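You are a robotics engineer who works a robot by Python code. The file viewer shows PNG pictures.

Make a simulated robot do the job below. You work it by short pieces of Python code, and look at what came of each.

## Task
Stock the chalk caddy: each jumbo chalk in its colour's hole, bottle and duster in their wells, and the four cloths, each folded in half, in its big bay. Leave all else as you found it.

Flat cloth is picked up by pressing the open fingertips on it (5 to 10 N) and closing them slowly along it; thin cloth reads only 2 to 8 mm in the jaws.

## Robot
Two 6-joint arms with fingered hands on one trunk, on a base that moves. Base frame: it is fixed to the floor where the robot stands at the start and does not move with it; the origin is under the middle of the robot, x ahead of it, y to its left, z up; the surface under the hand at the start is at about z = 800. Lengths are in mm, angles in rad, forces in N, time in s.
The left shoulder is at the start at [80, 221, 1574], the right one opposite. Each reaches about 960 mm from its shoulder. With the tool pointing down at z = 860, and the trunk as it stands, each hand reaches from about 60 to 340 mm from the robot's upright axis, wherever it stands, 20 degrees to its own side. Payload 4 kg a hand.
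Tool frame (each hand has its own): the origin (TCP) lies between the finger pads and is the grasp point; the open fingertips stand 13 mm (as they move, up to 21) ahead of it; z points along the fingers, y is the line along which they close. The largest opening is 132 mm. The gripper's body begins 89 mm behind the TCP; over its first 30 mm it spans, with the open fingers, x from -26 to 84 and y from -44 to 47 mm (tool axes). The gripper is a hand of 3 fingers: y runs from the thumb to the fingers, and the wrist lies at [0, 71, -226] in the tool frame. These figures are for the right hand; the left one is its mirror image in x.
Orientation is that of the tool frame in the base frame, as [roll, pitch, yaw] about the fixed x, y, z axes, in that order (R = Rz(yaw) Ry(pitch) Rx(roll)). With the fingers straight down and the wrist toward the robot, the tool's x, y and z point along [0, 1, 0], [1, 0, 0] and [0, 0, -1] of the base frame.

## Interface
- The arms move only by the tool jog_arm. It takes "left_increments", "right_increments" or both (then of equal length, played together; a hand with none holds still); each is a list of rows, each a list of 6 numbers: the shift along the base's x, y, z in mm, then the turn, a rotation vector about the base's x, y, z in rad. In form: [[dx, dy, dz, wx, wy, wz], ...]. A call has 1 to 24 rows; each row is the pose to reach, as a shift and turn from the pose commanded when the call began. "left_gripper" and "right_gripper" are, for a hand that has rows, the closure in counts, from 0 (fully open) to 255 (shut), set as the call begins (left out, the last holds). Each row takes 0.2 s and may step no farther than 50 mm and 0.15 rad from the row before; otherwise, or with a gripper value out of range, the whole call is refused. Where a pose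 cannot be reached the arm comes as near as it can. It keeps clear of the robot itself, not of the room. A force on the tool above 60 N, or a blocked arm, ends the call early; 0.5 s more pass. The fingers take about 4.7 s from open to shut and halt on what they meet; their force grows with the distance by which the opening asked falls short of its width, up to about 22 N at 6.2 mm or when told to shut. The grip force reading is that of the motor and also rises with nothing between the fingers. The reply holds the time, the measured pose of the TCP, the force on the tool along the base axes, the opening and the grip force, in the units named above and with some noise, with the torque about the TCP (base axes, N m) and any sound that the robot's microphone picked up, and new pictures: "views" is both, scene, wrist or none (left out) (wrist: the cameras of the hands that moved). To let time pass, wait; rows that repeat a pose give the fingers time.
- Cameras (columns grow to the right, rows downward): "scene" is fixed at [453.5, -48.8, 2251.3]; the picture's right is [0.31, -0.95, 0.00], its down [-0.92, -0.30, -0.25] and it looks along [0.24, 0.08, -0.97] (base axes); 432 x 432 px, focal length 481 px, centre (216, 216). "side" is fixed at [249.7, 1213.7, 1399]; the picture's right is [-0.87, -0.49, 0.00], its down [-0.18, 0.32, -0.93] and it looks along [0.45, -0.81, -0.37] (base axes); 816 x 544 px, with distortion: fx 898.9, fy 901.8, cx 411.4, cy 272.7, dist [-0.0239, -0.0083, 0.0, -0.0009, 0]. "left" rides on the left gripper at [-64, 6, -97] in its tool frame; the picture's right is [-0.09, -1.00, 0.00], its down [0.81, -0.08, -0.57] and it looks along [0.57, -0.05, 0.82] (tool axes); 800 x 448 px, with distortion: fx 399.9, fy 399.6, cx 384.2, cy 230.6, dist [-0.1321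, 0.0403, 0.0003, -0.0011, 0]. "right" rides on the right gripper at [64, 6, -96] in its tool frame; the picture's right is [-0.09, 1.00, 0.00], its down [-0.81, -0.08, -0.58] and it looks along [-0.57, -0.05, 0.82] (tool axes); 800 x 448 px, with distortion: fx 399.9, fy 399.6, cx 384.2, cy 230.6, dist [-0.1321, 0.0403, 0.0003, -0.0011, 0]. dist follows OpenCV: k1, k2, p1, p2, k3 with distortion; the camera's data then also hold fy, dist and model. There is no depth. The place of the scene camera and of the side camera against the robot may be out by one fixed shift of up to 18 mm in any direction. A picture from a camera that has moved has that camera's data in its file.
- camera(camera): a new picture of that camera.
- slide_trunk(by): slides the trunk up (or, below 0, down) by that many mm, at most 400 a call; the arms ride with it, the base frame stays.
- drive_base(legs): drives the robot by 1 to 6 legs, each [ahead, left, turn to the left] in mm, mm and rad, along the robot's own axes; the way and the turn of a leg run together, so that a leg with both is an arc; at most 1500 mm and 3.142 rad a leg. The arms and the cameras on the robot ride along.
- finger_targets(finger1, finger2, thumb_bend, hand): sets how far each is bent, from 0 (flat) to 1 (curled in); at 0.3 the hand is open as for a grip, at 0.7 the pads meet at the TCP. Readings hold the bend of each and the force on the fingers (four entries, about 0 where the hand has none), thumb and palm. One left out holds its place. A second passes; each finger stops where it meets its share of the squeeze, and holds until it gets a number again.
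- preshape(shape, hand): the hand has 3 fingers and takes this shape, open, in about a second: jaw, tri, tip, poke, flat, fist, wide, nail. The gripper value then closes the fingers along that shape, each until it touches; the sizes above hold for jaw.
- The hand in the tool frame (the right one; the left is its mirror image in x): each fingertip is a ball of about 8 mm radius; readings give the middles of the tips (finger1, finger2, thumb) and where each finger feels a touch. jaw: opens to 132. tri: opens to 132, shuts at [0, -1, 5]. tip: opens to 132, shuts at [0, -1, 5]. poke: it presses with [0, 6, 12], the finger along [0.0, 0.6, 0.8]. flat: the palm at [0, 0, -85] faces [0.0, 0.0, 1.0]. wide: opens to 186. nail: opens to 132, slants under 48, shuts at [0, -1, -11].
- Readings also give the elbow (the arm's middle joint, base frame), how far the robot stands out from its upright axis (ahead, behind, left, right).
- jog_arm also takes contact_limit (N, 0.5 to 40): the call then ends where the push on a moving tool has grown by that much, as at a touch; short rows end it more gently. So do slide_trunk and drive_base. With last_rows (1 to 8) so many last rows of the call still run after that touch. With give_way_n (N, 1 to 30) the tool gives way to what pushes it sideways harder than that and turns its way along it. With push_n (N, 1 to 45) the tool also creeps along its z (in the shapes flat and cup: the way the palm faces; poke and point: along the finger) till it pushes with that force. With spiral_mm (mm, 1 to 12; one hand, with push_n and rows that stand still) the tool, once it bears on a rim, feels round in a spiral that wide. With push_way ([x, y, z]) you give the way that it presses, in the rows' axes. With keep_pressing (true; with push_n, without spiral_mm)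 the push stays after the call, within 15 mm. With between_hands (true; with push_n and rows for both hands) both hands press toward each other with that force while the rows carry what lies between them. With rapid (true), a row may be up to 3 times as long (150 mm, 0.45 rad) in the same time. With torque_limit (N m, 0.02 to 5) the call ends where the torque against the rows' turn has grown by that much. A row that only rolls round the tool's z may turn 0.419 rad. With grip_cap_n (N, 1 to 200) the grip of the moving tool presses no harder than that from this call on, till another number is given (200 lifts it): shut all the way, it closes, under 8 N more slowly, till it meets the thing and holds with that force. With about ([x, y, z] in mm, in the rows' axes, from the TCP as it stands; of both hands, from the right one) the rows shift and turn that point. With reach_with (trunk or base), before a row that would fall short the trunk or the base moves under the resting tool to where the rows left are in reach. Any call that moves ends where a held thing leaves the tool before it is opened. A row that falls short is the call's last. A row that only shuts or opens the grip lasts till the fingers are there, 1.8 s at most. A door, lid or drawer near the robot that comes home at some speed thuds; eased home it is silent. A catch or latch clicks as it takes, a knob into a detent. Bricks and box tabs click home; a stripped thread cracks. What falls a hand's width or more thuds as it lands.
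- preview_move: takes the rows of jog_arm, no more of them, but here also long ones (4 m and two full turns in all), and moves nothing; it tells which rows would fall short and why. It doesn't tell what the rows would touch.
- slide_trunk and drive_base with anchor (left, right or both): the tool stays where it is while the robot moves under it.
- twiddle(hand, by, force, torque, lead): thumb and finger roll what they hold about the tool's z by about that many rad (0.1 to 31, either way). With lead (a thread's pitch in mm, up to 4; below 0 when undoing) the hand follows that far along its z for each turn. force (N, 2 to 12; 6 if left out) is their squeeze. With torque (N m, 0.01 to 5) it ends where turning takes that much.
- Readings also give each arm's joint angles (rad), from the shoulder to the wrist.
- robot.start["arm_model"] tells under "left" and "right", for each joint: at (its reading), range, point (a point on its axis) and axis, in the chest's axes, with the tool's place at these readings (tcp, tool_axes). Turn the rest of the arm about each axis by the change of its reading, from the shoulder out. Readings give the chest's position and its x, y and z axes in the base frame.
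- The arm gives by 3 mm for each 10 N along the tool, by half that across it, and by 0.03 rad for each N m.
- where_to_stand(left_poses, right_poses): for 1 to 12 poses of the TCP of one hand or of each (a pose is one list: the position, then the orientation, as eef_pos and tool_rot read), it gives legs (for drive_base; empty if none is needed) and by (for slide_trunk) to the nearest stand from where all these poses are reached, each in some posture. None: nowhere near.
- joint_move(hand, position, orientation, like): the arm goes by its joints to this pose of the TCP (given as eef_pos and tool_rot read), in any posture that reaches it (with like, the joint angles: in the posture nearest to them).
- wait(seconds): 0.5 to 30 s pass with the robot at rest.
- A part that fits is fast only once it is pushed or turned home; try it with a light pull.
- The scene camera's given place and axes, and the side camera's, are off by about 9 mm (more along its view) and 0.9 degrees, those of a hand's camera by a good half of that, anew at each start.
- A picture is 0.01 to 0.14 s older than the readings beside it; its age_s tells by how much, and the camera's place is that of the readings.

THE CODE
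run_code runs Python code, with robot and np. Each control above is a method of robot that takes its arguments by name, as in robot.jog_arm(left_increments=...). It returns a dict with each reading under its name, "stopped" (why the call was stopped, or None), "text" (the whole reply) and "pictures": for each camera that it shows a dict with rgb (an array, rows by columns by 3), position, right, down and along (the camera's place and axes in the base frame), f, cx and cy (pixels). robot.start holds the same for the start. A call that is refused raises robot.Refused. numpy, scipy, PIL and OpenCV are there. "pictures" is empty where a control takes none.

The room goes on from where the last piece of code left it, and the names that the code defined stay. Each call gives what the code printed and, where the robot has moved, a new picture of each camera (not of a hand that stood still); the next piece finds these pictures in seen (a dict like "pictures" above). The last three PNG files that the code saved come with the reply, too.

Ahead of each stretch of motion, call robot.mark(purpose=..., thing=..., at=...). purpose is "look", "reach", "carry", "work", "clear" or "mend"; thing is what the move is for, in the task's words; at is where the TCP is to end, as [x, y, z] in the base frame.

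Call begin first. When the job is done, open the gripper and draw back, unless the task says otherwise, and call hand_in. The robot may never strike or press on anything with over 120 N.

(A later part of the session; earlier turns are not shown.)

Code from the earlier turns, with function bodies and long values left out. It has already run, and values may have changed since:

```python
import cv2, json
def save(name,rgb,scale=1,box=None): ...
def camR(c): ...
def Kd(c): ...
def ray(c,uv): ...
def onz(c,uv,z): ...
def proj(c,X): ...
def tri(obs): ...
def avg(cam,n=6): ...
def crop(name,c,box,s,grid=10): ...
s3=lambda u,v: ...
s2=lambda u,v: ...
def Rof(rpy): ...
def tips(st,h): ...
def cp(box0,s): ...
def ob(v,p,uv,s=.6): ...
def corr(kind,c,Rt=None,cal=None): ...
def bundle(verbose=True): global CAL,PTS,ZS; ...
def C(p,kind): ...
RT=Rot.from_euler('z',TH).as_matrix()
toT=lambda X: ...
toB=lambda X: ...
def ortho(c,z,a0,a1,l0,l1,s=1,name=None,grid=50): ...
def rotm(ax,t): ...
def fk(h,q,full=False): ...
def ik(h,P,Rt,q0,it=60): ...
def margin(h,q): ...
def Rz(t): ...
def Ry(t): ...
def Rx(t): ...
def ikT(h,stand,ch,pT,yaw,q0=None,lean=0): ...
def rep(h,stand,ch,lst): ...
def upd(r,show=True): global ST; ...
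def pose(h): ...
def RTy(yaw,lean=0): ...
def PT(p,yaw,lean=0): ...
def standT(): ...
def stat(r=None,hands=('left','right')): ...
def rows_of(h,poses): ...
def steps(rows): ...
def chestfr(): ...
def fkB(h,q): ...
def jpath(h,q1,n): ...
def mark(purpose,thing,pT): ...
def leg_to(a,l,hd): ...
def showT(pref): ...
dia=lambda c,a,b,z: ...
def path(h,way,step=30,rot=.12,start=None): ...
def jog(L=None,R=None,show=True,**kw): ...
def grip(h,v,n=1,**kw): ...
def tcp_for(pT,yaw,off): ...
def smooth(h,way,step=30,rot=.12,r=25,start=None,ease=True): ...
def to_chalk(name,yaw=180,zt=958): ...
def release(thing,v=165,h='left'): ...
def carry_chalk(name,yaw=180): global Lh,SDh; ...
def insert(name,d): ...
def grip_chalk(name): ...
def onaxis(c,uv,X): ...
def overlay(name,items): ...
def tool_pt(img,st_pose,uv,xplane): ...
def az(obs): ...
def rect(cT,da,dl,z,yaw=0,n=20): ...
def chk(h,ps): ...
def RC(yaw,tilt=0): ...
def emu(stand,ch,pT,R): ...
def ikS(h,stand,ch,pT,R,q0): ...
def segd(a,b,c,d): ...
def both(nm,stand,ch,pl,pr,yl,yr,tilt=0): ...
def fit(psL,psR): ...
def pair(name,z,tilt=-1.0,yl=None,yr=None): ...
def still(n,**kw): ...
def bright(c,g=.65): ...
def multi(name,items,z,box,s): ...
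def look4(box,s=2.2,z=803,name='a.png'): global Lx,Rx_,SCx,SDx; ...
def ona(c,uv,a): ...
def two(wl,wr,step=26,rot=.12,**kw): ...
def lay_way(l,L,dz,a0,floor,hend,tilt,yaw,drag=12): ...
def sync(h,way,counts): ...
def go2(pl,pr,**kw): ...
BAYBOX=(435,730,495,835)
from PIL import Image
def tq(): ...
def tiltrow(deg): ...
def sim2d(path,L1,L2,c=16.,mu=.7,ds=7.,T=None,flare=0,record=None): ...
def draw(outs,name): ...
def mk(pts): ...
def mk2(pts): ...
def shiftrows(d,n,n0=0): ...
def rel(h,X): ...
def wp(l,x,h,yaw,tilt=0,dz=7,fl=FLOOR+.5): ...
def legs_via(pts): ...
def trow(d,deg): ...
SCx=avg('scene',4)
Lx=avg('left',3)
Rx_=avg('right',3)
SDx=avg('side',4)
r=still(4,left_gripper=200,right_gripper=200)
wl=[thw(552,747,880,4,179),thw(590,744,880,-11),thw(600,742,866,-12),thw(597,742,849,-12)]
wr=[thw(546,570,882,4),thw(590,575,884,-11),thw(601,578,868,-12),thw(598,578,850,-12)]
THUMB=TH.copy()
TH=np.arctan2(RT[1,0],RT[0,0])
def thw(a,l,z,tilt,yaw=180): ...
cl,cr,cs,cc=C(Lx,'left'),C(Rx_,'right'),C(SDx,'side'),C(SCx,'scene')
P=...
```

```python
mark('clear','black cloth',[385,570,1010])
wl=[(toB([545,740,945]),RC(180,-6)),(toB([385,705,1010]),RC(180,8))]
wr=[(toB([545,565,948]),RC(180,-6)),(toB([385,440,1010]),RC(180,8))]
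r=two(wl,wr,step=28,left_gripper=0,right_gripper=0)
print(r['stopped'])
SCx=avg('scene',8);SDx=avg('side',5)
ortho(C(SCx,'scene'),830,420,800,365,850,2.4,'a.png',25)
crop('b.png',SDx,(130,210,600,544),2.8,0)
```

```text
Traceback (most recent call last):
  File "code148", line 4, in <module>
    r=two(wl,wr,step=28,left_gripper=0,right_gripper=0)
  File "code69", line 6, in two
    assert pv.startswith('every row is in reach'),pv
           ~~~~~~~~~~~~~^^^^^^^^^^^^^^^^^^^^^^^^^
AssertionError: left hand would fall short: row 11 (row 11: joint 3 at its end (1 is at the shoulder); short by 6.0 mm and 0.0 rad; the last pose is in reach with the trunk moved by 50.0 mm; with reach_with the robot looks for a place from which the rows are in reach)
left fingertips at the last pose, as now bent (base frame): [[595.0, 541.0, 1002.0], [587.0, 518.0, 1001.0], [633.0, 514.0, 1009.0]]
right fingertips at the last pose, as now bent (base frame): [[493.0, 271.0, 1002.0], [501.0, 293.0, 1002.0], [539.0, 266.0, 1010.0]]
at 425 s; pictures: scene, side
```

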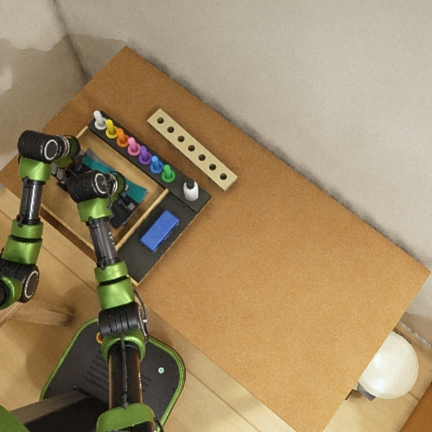

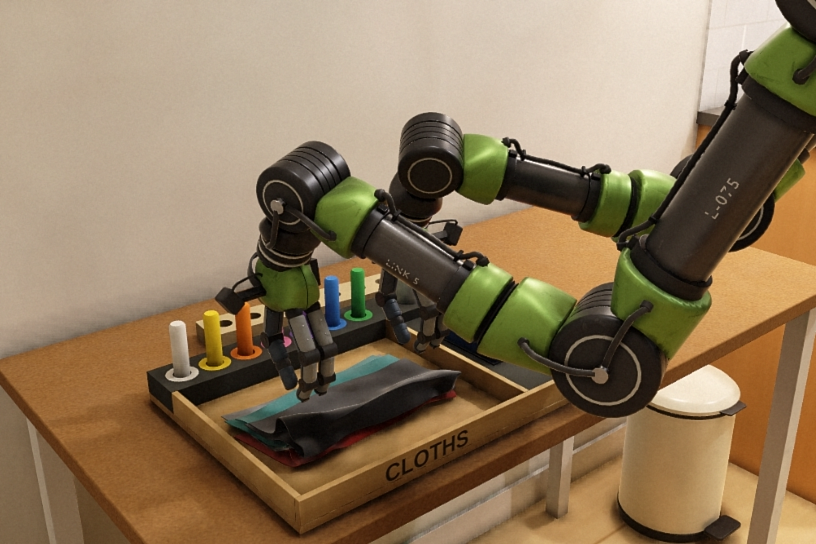

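```python
mark('clear','black cloth',[405,620,990])
wl=[(toB([545,744,945]),RC(180,-8)),(toB([410,765,990]),RC(180,0))]
wr=[(toB([545,568,948]),RC(180,-8)),(toB([400,475,990]),RC(180,0))]
r=two(wl,wr,step=28,left_gripper=0,right_gripper=0)
print(r['stopped'])
SCx=avg('scene',8);SDx=avg('side',5)
ortho(C(SCx,'scene'),830,420,800,365,850,2.4,'a.png',25)
crop('b.png',SDx,(130,210,600,544),2.8,0)
```

```text
t 427.8 stopped: None stand [ 75.  302.   10.7] chest 1354.3
  left T [410.5 764.7 989.8] yaw -179.8 z [0.0, 0.0, -1.0] F [-0.6  0.5 -0.1] open 131.9 grip 0.1 q [ 0.61  0.08  2.34  0.5  -1.85  2.63]
  right T [401.1 474.7 990.3] yaw 180.0 z [0.006, -0.0, -1.0] F [ 0.1  0.5 -0.5] open 131.4 grip 0.1 q [-1.04  0.25  2.11 -0.72 -1.97 -2.33]
None
at 428 s; pictures: scene, right, left, side, a.png, b.png
```

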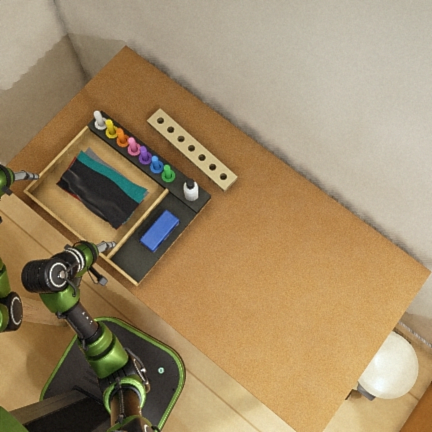

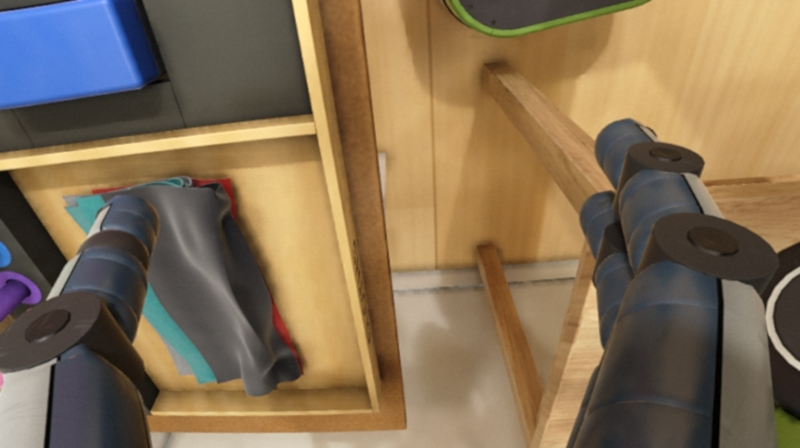

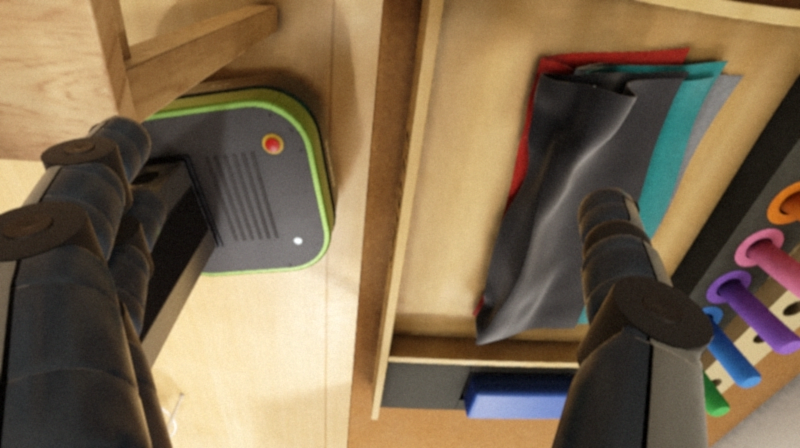

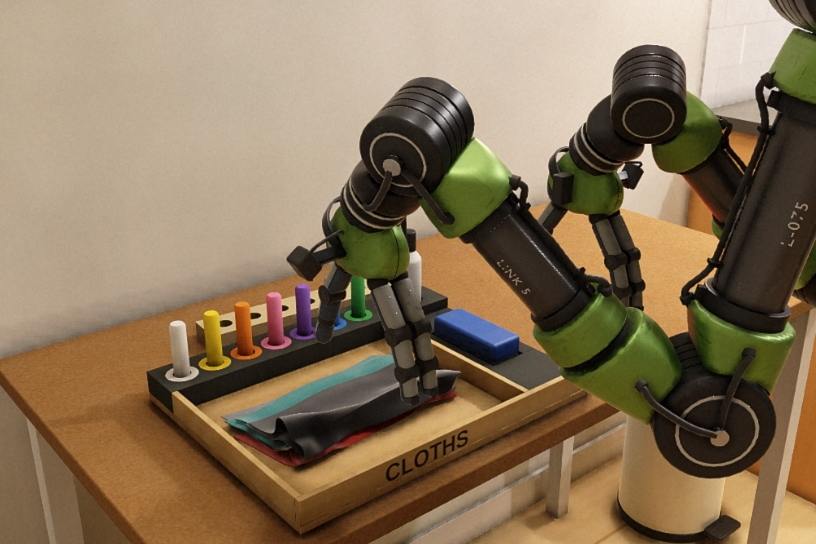

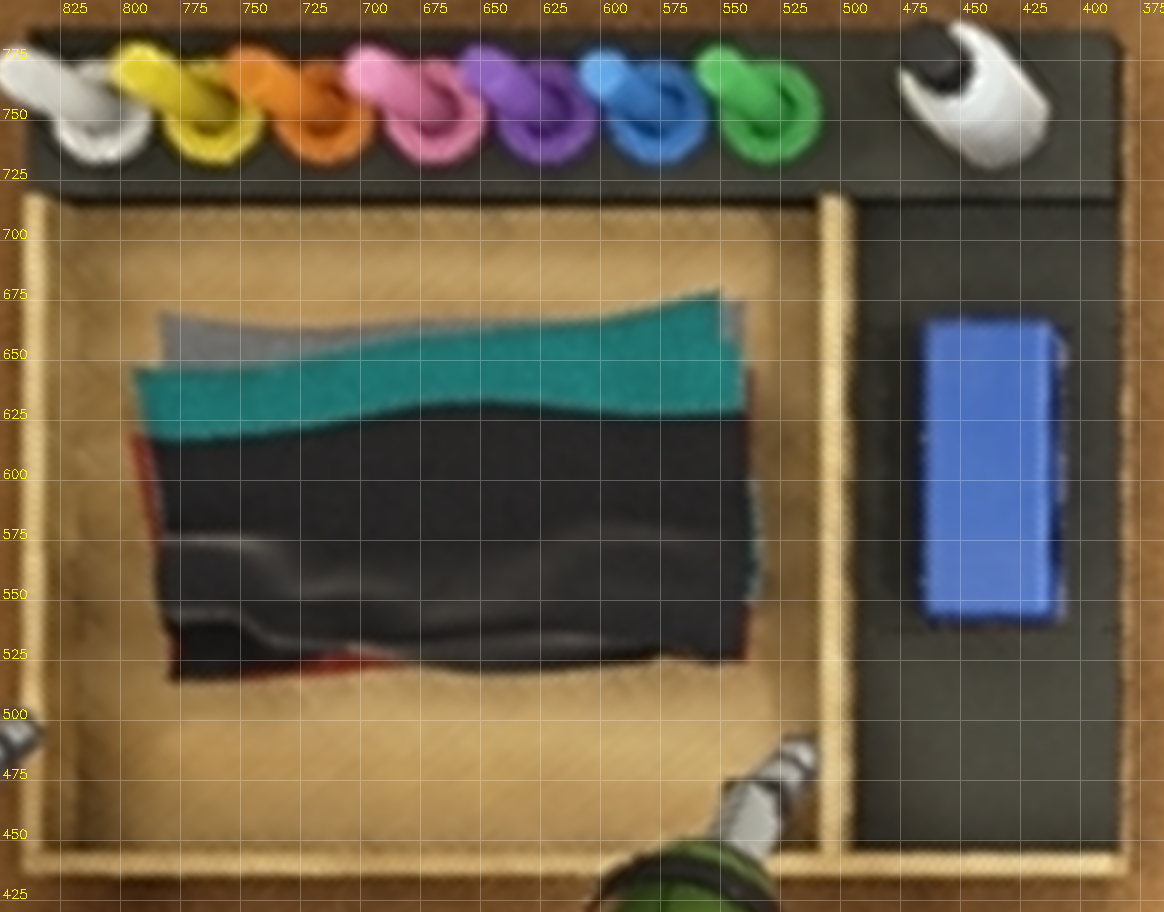

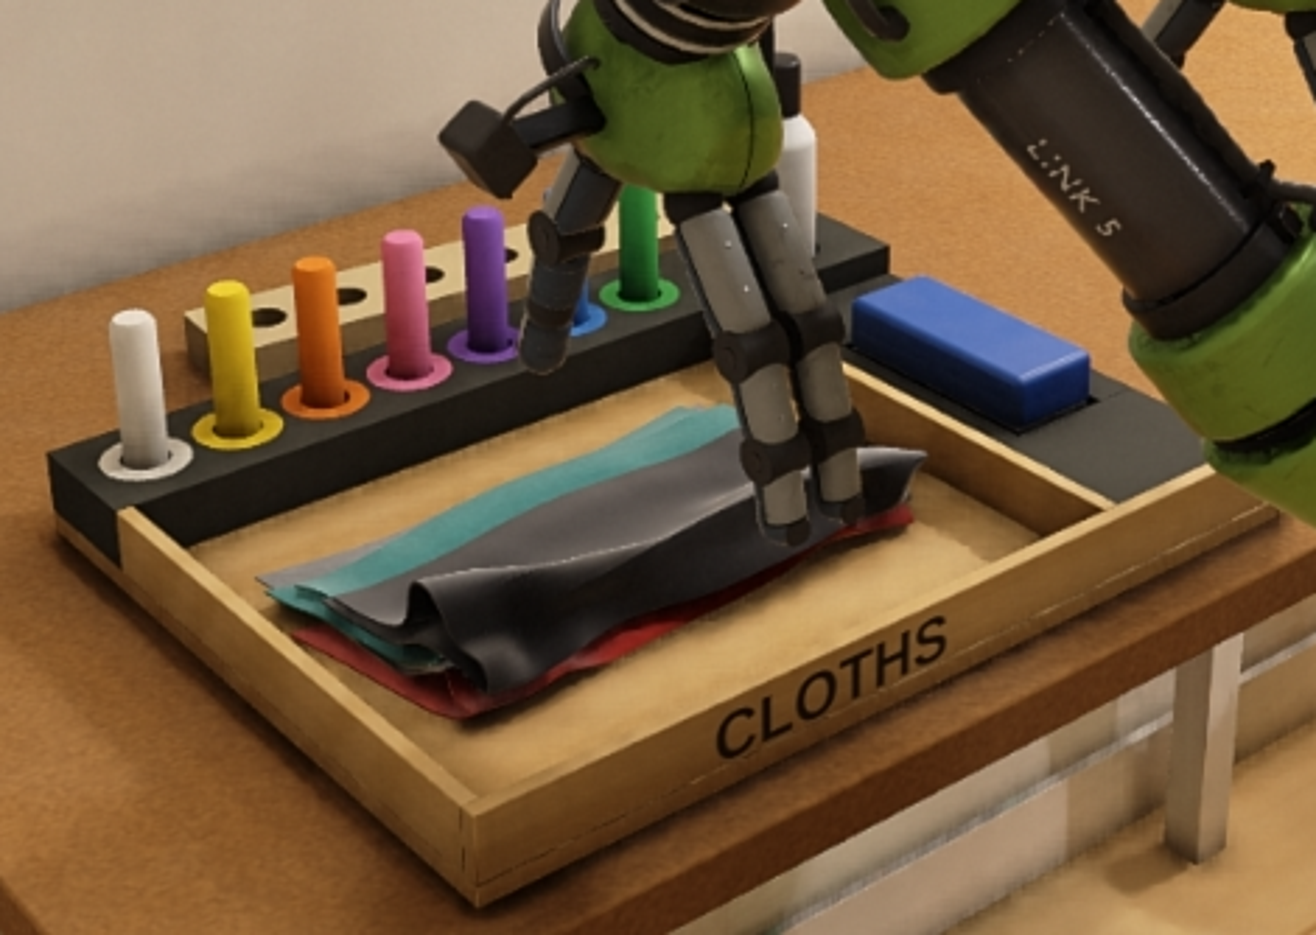

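```python
s0=robot.start['pictures']['scene']
a=np.clip(s0['rgb'],0,255).astype(np.uint8);b=np.clip(SCx['rgb'],0,255).astype(np.uint8)
Image.fromarray(np.hstack([a,b])).resize((1728,864),Image.BICUBIC).save('c.png')
cc=C(SCx,'scene')
A,Lg=np.meshgrid(np.arange(490,660,1.),np.arange(520,810,1.),indexing='ij')
X=np.array([toB([x,y,835]) for x,y in zip(A.ravel(),Lg.ravel())]);uv=proj(cc,X).astype(np.float32)
im=cv2.remap(SCx['rgb'].astype(np.float32),uv[:,0].reshape(A.shape),uv[:,1].reshape(A.shape),cv2.INTER_LINEAR)
m=(im.max(2)<100)&((im.max(2)-im.min(2))<38)
print('area',m.sum(),'depths',m.sum(0)[30:260:20],'widths',m.sum(1)[40:130:15])
s1=robot.start['pictures']['side']
Image.fromarray(np.vstack([np.clip(s1['rgb'],0,255).astype(np.uint8),np.clip(SDx['rgb'],0,255).astype(np.uint8)])).save('b.png')
ortho(C(s0,'scene'),803,380,1050,-700,400,1.3,'a.png',50)
```

```text
area 25534 depths [104 100 103 107 111 111 108  99  95  98  99  99] widths [230 244 254 248 252 250]
at 428 s; pictures: c.png, b.png, a.png
```

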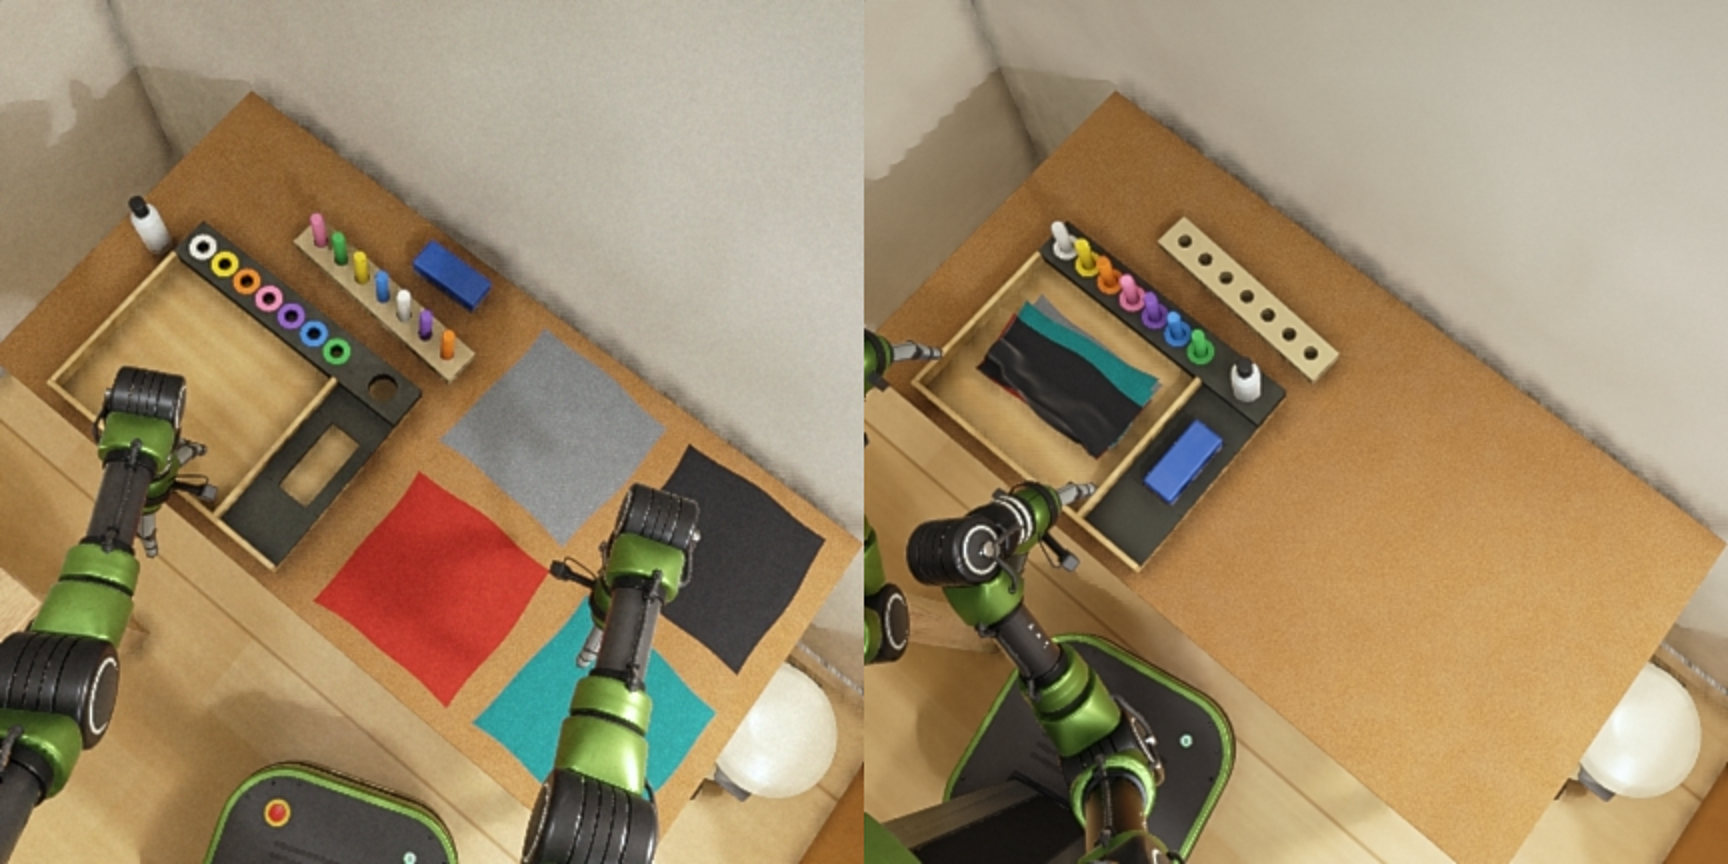

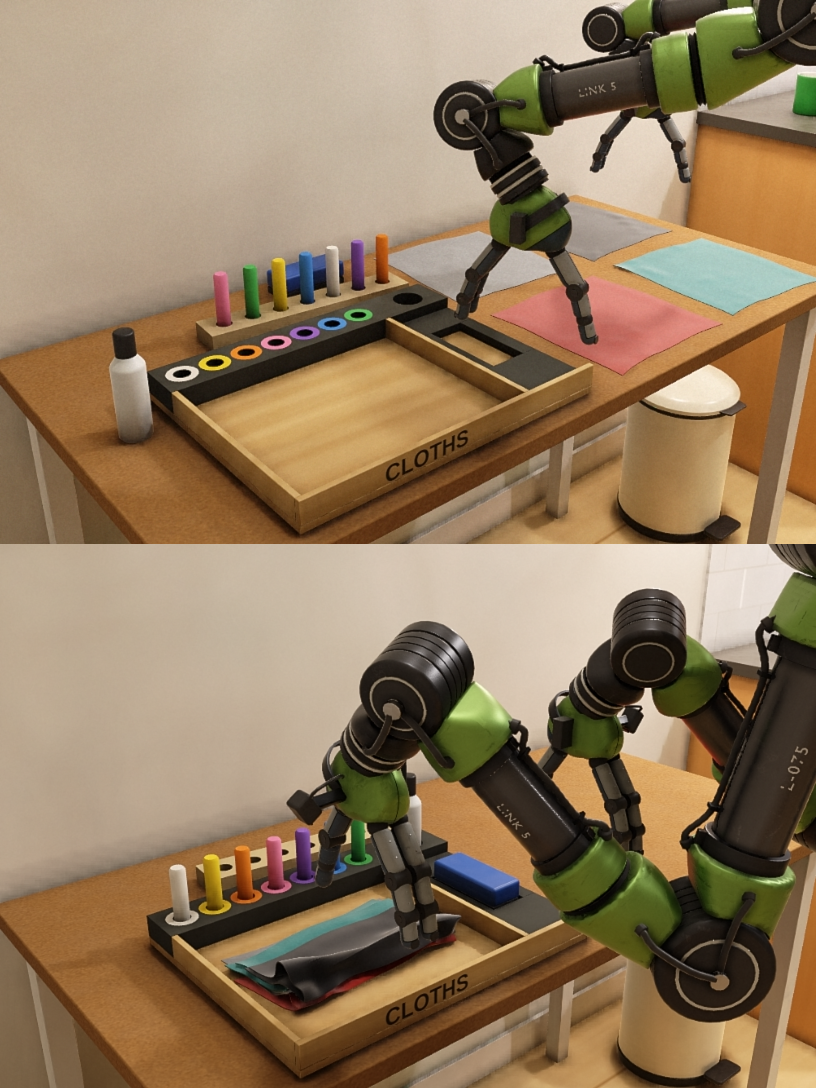

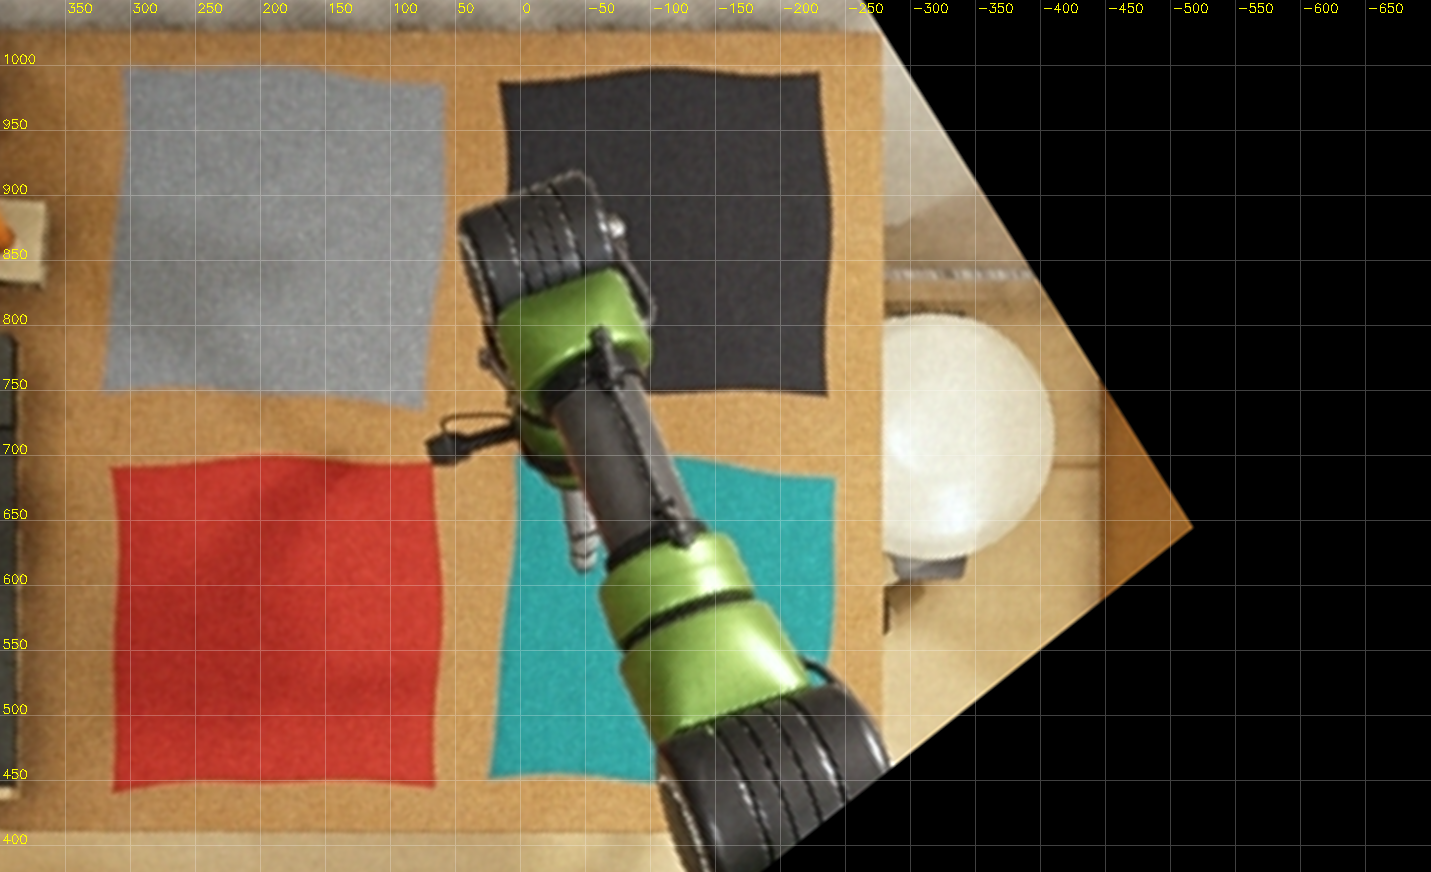

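Request:
hand_in()

```text
Handed in.
```

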